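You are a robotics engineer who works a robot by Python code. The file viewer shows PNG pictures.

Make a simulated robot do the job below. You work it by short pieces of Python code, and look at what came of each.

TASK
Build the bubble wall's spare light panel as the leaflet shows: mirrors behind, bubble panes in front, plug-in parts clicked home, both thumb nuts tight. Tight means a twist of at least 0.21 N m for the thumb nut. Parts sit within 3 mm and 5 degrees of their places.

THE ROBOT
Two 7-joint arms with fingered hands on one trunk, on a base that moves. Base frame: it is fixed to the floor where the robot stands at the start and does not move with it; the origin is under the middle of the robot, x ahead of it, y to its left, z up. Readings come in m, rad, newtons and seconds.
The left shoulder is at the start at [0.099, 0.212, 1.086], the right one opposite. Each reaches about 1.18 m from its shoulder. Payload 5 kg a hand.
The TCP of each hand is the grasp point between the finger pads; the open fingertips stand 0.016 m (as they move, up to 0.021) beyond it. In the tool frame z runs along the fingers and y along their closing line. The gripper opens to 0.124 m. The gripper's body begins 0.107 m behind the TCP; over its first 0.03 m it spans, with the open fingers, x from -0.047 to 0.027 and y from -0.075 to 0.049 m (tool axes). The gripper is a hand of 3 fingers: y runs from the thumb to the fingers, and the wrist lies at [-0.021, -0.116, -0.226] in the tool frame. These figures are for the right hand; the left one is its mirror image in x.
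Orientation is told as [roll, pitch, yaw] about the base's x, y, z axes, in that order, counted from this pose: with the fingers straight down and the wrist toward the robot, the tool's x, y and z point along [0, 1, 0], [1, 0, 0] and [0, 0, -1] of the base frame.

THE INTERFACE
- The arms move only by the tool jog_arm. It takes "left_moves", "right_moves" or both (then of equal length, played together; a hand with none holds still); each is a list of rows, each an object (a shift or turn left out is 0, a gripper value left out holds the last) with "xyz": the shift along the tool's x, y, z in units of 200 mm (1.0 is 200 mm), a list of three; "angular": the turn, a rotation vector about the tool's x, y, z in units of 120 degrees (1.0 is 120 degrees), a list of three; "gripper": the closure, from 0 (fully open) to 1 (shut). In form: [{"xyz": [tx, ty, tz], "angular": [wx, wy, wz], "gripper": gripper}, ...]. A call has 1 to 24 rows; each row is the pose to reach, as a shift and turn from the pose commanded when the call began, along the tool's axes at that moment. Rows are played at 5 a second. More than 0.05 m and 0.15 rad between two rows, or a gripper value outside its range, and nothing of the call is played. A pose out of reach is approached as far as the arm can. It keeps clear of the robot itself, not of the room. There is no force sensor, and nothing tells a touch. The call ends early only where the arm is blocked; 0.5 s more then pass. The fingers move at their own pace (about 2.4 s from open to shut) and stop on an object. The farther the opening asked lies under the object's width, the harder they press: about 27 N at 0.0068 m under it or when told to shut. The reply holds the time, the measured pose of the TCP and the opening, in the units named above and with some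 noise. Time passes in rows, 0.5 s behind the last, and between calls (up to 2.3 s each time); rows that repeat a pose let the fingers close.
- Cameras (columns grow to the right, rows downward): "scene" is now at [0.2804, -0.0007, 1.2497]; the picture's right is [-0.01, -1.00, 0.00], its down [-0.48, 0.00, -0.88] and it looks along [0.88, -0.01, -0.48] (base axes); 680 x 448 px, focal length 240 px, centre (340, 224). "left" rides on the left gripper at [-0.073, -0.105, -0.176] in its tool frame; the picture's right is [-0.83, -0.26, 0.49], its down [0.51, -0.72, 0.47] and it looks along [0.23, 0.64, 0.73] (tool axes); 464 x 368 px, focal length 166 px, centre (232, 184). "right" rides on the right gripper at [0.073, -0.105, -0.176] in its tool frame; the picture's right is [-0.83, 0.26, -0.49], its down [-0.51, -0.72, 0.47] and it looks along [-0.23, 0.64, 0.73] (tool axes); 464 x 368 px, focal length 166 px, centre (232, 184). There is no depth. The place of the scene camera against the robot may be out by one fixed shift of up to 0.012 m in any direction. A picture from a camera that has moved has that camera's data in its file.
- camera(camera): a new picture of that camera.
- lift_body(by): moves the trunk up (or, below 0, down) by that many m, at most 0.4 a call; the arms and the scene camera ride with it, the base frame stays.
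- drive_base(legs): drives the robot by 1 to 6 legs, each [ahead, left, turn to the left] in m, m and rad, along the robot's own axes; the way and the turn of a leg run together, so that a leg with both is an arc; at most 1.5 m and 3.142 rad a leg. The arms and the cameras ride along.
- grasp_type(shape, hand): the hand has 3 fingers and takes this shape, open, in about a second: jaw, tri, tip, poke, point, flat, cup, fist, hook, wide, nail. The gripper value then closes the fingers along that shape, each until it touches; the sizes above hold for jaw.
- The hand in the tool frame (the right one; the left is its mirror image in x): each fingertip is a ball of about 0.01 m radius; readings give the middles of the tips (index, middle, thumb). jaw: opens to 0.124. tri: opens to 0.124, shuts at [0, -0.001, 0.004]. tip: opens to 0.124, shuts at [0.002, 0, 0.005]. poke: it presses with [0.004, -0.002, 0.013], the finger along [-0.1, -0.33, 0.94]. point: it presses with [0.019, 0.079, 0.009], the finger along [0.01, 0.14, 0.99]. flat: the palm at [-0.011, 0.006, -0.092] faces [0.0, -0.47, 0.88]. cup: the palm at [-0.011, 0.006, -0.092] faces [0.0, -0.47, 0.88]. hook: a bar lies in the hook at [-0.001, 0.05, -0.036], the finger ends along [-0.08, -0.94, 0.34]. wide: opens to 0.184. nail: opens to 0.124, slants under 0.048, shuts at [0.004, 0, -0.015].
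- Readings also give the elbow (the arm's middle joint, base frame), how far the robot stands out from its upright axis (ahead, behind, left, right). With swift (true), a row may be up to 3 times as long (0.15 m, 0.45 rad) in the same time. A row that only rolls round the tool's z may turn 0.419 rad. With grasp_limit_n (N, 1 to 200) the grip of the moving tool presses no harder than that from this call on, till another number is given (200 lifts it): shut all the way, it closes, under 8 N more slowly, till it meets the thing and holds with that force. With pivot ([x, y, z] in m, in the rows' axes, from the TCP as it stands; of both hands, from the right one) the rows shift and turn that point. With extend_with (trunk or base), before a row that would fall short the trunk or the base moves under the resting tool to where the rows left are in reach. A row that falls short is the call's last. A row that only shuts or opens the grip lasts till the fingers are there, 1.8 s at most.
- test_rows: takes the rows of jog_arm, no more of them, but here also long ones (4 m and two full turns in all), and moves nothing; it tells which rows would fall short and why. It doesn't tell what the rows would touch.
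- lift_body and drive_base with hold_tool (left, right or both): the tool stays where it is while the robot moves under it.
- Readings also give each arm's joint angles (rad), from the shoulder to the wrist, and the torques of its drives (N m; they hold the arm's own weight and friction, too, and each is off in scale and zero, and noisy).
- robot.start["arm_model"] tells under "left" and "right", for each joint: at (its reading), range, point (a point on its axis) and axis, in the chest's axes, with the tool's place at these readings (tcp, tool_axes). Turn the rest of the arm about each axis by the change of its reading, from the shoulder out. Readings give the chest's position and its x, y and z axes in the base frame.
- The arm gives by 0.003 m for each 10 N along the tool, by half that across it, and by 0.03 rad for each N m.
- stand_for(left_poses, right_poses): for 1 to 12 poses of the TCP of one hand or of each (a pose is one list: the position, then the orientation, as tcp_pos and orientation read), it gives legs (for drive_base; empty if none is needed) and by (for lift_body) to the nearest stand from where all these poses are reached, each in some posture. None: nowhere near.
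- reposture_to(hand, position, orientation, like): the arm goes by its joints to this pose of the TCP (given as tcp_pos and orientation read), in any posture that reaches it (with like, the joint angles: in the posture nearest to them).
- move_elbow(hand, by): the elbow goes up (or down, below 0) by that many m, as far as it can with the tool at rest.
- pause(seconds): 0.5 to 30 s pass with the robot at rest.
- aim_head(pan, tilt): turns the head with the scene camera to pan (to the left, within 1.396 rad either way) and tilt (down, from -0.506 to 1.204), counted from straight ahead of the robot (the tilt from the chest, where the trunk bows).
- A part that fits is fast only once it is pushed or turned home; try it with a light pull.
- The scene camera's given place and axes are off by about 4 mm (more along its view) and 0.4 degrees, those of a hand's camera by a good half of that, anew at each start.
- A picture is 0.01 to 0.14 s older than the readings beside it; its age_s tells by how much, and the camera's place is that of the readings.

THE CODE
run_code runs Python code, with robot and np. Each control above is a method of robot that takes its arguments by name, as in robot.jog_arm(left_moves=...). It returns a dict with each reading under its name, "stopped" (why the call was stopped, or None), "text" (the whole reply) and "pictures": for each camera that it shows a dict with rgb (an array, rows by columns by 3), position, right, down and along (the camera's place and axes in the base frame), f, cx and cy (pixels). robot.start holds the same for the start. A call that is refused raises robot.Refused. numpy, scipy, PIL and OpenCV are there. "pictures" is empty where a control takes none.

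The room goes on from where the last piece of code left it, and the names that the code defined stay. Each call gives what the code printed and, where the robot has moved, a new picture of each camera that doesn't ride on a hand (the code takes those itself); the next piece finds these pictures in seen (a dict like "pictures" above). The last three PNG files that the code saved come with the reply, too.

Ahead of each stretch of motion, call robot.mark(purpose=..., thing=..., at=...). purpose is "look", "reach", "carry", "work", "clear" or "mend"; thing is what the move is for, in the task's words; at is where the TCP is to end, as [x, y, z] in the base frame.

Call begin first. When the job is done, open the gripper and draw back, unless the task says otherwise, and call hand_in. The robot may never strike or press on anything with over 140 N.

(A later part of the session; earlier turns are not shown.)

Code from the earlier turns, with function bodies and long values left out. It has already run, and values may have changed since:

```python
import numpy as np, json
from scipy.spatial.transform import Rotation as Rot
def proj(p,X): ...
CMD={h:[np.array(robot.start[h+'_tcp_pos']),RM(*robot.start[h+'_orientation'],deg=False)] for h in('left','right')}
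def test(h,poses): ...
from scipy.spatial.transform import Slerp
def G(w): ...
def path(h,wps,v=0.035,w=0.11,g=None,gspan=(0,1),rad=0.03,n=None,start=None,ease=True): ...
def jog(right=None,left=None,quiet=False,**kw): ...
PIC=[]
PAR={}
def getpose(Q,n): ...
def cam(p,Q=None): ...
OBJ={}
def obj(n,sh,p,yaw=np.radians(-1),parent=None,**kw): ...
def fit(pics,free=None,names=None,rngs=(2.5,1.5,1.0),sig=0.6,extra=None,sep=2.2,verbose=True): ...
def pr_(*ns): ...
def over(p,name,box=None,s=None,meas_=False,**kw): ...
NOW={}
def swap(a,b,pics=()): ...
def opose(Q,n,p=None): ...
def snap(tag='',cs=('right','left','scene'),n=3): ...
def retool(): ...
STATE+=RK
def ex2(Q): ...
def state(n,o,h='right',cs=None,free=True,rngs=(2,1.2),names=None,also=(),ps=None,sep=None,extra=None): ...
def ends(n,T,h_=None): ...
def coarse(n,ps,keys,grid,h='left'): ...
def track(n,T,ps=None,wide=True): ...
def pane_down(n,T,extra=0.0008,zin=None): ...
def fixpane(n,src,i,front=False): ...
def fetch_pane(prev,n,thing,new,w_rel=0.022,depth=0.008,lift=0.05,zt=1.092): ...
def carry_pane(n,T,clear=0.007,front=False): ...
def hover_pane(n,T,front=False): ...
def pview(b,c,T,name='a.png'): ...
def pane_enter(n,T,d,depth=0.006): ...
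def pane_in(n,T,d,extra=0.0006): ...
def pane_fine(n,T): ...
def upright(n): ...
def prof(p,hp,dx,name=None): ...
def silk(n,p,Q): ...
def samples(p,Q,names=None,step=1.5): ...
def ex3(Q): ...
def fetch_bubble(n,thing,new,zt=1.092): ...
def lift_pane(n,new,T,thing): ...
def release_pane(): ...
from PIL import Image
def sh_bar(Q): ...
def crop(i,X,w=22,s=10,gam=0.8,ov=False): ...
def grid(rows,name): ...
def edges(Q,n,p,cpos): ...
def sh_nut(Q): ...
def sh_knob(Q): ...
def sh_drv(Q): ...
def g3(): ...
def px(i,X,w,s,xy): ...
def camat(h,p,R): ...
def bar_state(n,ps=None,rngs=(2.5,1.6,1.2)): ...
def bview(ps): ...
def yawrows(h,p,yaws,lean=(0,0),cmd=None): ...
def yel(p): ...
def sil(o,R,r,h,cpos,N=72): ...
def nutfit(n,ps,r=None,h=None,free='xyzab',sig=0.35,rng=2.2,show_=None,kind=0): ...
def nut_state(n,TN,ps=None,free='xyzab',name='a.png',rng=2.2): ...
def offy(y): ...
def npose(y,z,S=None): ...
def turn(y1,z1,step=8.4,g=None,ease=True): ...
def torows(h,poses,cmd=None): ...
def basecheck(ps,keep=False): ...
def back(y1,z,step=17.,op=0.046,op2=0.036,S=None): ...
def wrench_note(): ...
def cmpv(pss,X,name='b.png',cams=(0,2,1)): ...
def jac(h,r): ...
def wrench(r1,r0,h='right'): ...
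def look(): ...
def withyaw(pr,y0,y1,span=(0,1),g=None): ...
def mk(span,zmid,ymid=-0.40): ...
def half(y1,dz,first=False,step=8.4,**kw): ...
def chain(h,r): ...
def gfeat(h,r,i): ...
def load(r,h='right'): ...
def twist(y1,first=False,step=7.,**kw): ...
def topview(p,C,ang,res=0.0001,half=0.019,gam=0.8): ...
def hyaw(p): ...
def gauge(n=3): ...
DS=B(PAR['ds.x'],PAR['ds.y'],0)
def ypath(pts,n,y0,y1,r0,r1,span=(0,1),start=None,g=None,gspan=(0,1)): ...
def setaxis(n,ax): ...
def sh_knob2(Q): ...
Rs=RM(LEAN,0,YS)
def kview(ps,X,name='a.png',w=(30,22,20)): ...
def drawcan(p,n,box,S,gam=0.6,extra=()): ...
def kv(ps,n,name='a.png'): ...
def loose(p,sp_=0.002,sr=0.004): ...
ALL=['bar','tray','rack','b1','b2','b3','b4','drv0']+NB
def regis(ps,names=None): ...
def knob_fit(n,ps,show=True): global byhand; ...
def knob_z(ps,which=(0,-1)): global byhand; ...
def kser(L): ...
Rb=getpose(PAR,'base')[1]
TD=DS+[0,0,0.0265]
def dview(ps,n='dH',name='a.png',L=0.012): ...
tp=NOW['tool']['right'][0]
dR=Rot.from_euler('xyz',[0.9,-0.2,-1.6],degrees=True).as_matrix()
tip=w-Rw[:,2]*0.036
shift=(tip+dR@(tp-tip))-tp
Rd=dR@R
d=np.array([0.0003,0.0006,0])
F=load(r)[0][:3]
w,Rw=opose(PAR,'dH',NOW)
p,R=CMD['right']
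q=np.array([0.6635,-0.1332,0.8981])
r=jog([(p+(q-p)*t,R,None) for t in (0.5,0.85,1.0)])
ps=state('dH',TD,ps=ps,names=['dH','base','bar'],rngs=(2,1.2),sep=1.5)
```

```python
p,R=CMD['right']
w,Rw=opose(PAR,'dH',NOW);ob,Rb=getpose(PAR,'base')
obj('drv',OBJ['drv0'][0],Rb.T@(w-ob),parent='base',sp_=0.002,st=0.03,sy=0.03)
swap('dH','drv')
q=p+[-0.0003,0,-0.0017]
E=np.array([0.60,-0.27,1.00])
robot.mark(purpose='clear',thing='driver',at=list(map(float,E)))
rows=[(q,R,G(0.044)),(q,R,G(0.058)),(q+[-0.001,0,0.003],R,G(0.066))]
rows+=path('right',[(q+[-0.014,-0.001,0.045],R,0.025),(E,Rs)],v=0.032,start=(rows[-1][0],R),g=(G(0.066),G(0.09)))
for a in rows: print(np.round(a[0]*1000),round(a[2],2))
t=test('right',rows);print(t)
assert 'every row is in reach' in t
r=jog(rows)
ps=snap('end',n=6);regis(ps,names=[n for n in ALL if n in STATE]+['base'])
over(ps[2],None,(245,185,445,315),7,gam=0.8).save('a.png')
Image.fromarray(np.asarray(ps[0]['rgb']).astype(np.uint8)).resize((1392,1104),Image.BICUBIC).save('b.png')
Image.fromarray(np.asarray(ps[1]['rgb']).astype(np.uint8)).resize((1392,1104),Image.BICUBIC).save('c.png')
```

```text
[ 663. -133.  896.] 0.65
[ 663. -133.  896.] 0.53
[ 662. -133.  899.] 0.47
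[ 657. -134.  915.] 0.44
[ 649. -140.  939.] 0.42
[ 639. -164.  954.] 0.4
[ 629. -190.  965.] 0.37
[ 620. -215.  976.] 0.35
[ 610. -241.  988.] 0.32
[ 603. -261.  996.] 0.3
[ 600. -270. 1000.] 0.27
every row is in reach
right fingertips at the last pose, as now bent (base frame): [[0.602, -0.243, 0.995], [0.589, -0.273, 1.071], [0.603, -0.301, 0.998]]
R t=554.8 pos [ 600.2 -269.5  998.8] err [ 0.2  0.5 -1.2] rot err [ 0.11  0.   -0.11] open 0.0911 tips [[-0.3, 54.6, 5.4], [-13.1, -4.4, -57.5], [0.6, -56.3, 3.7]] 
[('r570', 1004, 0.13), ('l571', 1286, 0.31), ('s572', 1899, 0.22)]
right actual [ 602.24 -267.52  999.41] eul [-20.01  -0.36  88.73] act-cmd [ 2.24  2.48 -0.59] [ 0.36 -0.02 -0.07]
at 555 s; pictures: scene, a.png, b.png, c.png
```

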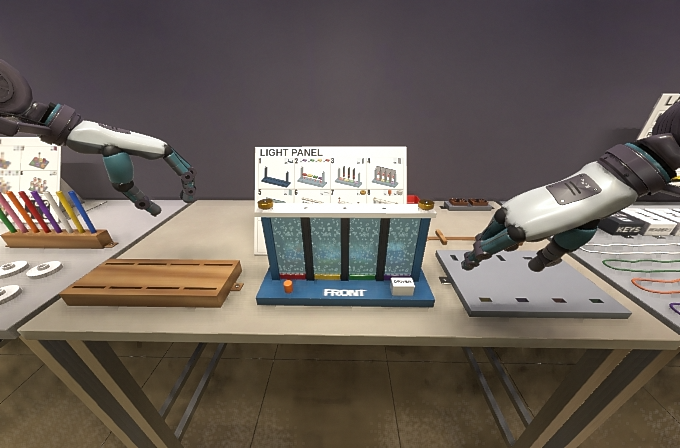

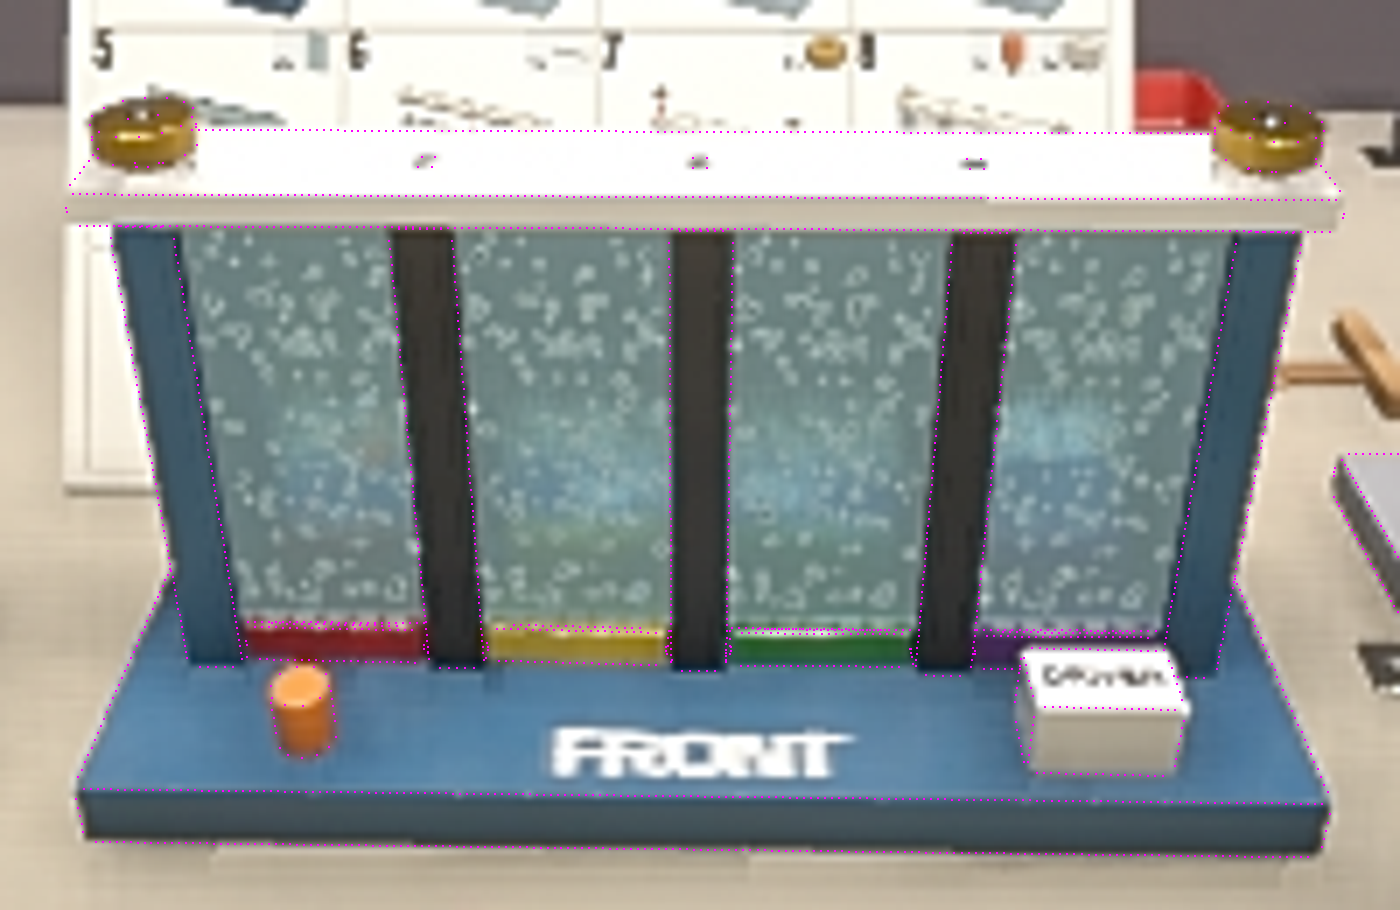

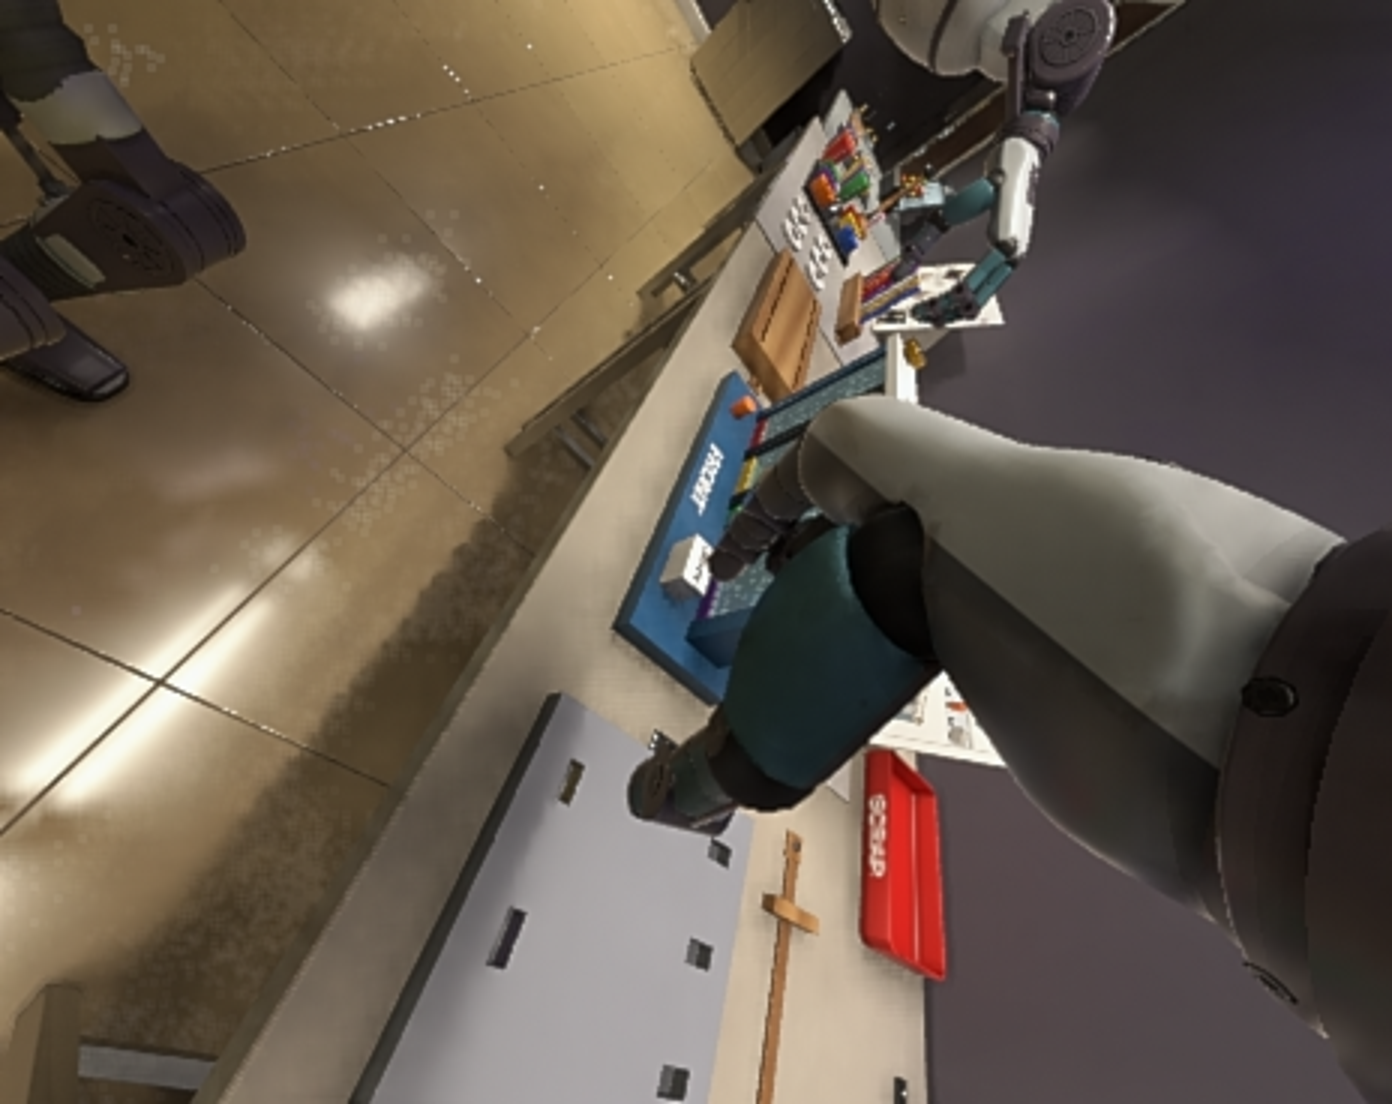

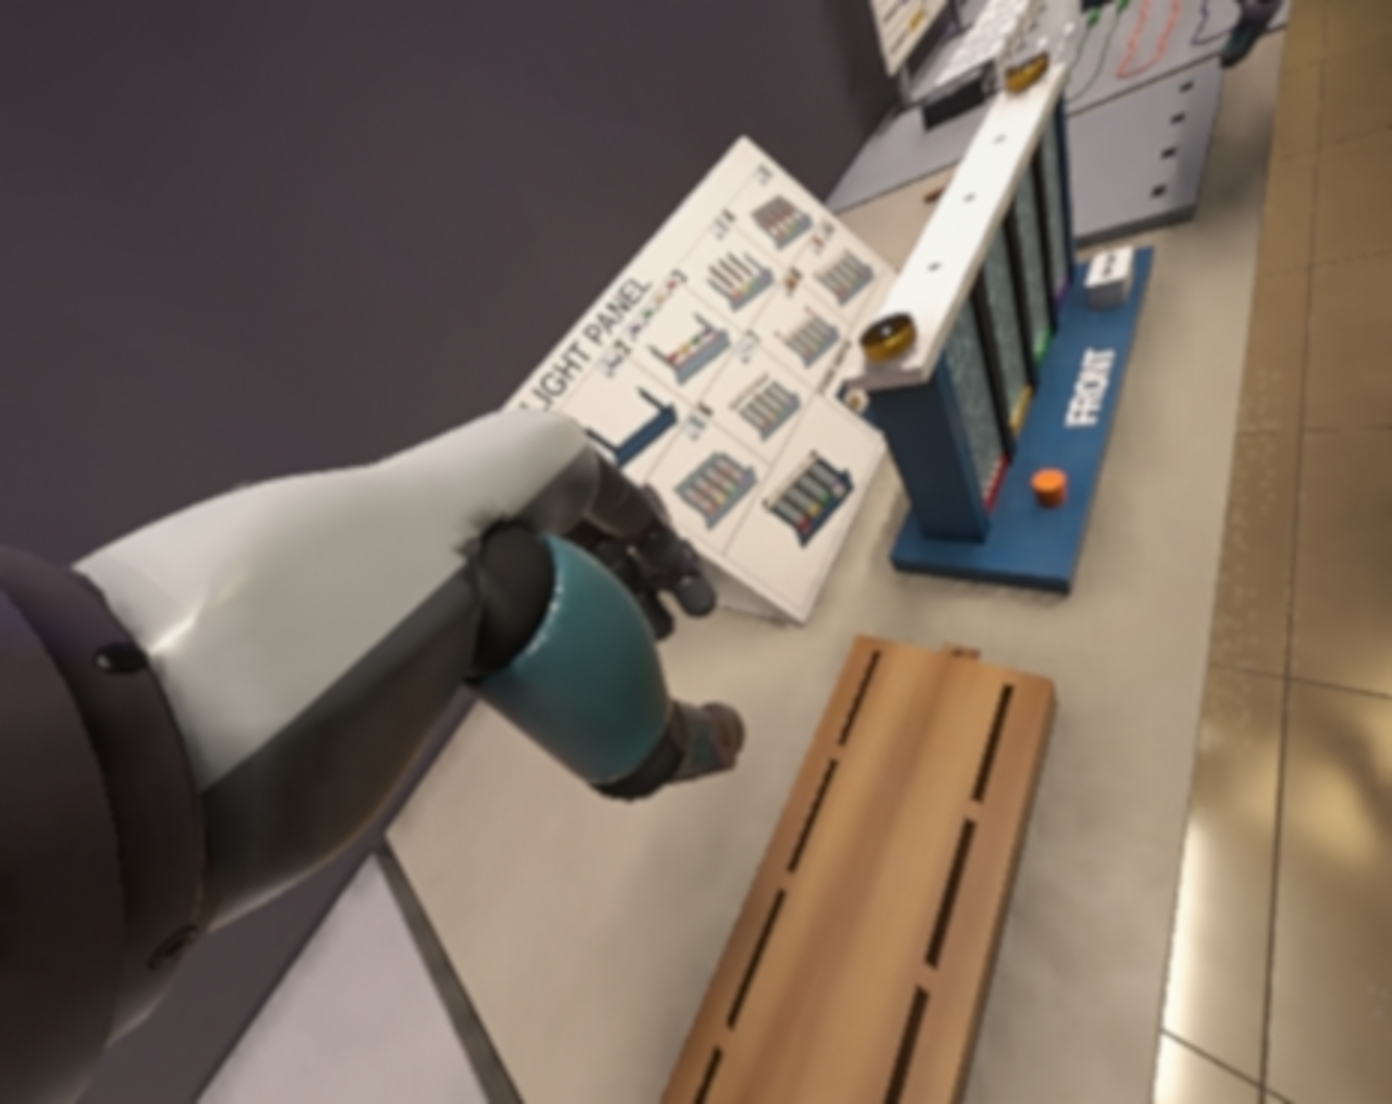

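```python
fit(ps,free=['drv']+['pic%d'%p['id'] for p in ps],names=['drv','base','bar'],rngs=(2,1.2),sep=1.5);retool()
w,R=opose(PAR,'drv',NOW);print('driver-place',np.round(Rb.T@(w-TD)*1000,2),np.round(Rot.from_matrix(Rb.T@R).as_euler('xyz',degrees=True),2))
PAR['knob.z']=0.0205;nutfit('knob',[ps[1],ps[2]],r=PAR['kn.r']-0.0003,h=PAR['kn.h'],free='xyz',rng=1.8)
for n in ('nutL','nutR'):
    pr_(n);sv={k:PAR[k] for k in PAR if k.startswith(n+'.')}
    nutfit(n,[ps[1],ps[2]],free='xyz');PAR.update(sv)
pr_('bar')
p0=[q for q in PIC if q['cam']=='scene'][0]
a=Image.fromarray(np.asarray(p0['rgb']).astype(np.uint8)).crop((0,90,680,350)).resize((1496,572),Image.BICUBIC)
b=Image.fromarray(np.asarray(ps[2]['rgb']).astype(np.uint8)).crop((0,90,680,350)).resize((1496,572),Image.BICUBIC)
grid([[a],[b]],'a.png')
```

```text
[('r570', 390, 0.13), ('l571', 634, 0.31), ('s572', 848, 0.23)]
driver-place [-0.08  0.07  0.52] [-0.45 -1.06  0.09]
nutfit [('l', 72), ('s', 72)] bias [-0.24 -0.13]
knob x=-53.26(0.19) y=119.90(0.18) z=21.62(0.28) a=0.00(2.47) b=0.00(3.26)
nutL x=0.58(0.34) y=158.57(0.32) z=183.44(0.33) a=0.04(0.55) b=-0.07(0.55)
nutfit [('l', 21), ('s', 72)] bias [-0.06 -0.09]
nutL x=-0.73(0.53) y=158.11(0.32) z=184.03(0.26) a=0.04(0.55) b=-0.07(0.55)
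nutR x=0.51(0.33) y=-158.82(0.27) z=183.31(0.29) a=-0.10(0.56) b=0.01(0.55)
nutfit [('l', 19), ('s', 61)] bias [-0.11 -0.05]
nutR x=-0.00(0.75) y=-157.79(0.54) z=184.22(0.37) a=-0.10(0.56) b=0.01(0.55)
bar x=-0.28(0.21) y=0.53(0.22) z=170.14(0.21) a=-0.04(0.08) b=-0.07(0.25) c=-0.04(0.09)
at 555 s; pictures: a.png
```

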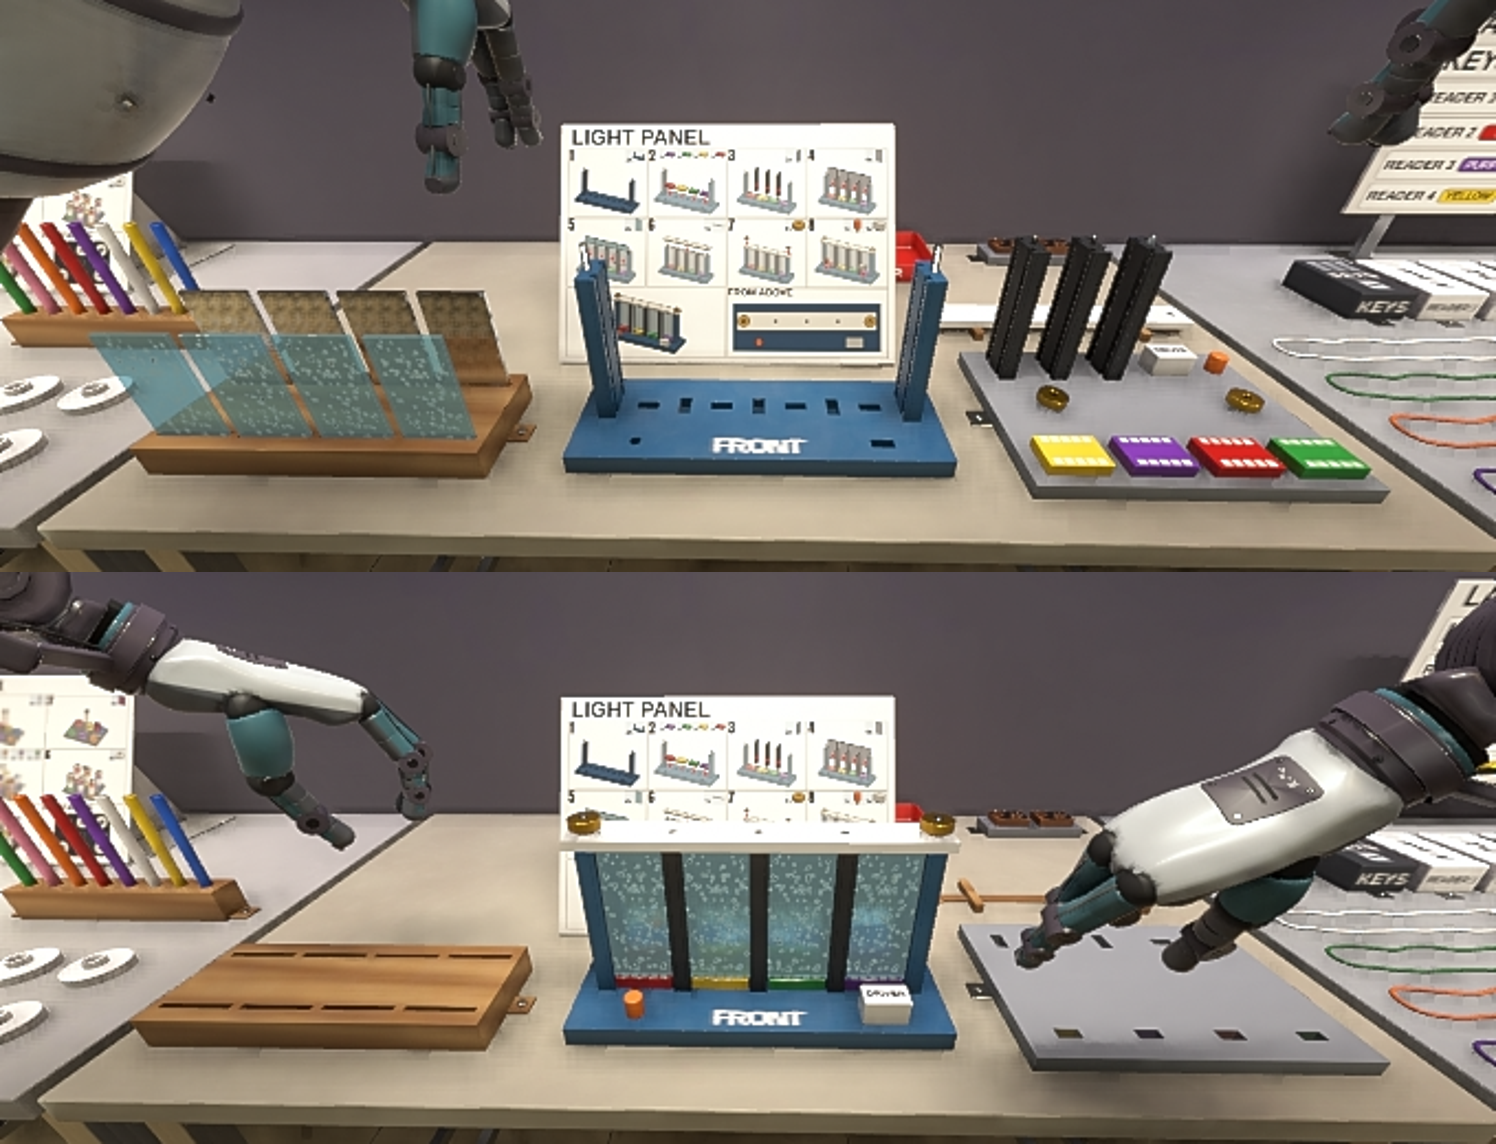

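```python
SS=[p for p in PIC if p['cam']=='scene' and 'nutL' in p['objs'] and 'nutR' in p['objs']]
print([(p['id'],p['tag'],round(p['r']['time'])) for p in SS])
def nz(n,p):
    sv={k:PAR[k] for k in PAR if k.startswith(n+'.')}
    import io,contextlib
    with contextlib.redirect_stdout(io.StringIO()): nutfit(n,[p],free='z')
    z=PAR[n+'.z'];PAR.update(sv);return round(z*1000,2)
sel=[p for p in SS if p['id']>=445 and p['id']<=461]+[byid_ for byid_ in SS if byid_['id'] in (524,527,572)]
for p in sel: print(p['id'],p['tag'],round(p['r']['time']),nz('nutL',p),nz('nutR',p))
ims=[]
for p in (sel[-4],sel[-1]):
    row=[]
    for n in ('nutL','nutR'):
        u=proj(cam(p),opose(PAR,n,p)[0]-[0,0,0.007])[0];wd=16
        row.append(Image.fromarray(np.asarray(p['rgb']).astype(np.uint8)).resize((400,400),Image.BICUBIC,box=(u[0]-wd,u[1]-wd,u[0]+wd,u[1]+wd)))
    ims.append(row)
grid(ims,'a.png')
```

```text
[(391, 'nutL', 410), (394, 'nutL', 416), (397, 'nutL', 420), (400, 'nutL', 426), (403, 'nutL', 433), (406, 'nutL', 437), (409, 'nutL', 443), (412, 'nutL', 450), (415, 'nutL', 454), (418, 'nutL', 460), (421, 'nutL', 464), (424, 'nutL', 466), (427, 'nutL', 468), (430, 'nutL', 470), (433, 'nutL', 472), (436, 'nut', 473), (439, 'nutL', 476), (442, 'nutL', 478), (445, 'nutL slip', 480), (448, 'nut', 482), (451, 'nut', 484), (454, 'nut', 490), (457, 'nut', 492), (459, 'knob pre', 499), (461, 'knob held', 501), (464, 'kH1', 509), (467, 'kH1', 510), (470, 'kH1', 511), (473, 'kH1', 512), (476, 'kH1', 513), (479, 'kH1', 514), (482, 'kH1', 514), (485, 'k', 514), (488, 'k', 515), (491, 'k', 517), (494, 'k', 517), (497, 'k', 519), (500, 'k', 519), (503, 'k', 521), (506, 'k', 522), (509, 'k', 522), (512, 'k', 523), (515, 'k', 525), (518, 'k', 528), (521, 'k', 529), (524, 'drv', 533), (527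, 'drv', 536), (530, 'drv', 540), (533, 'drv', 540), (536, 'drv', 541), (539, 'drv', 543), (542, 'drv', 543), (545, 'drv', 544), (548, 'drv', 544), (551, 'drv', 546), (554, 'drv', 546), (557, 'drv', 547), (560, 'drv', 548), (563, 'drv', 549), (566, 'drv', 550), (569, 'drv', 551), (572, 'end', 555)]
445 nutL slip 480 183.16 183.43
448 nut 482 183.43 183.29
451 nut 484 183.71 183.34
454 nut 490 183.67 183.55
457 nut 492 183.61 183.78
459 knob pre 499 183.72 183.64
461 knob held 501 183.6 183.57
524 drv 533 183.69 183.6
527 drv 536 183.8 183.65
572 end 555 183.41 183.58
at 555 s; pictures: a.png
```

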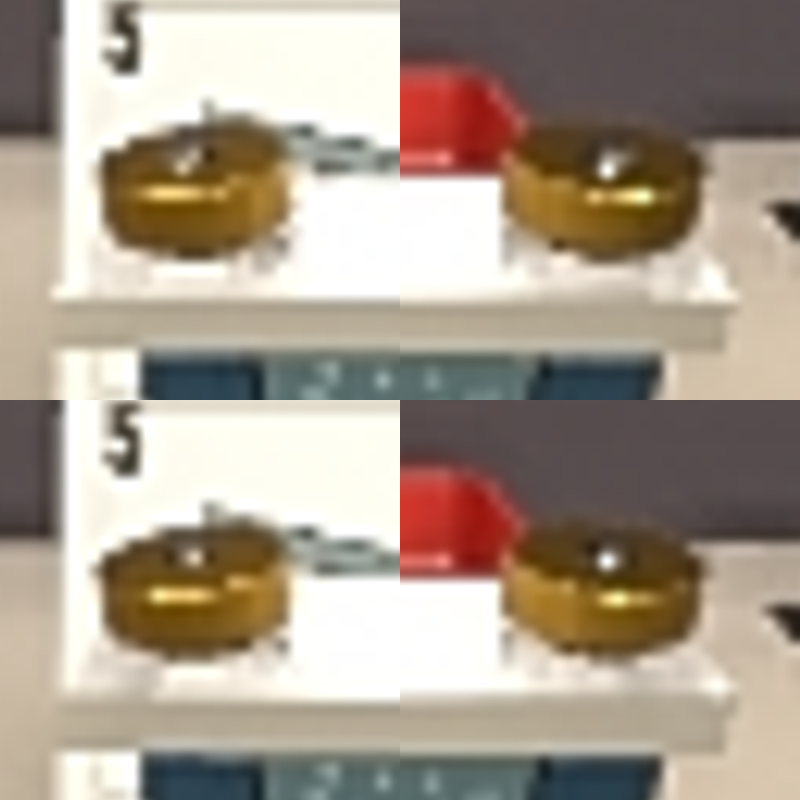

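Request:
hand_in()

```text
Handed in.
```

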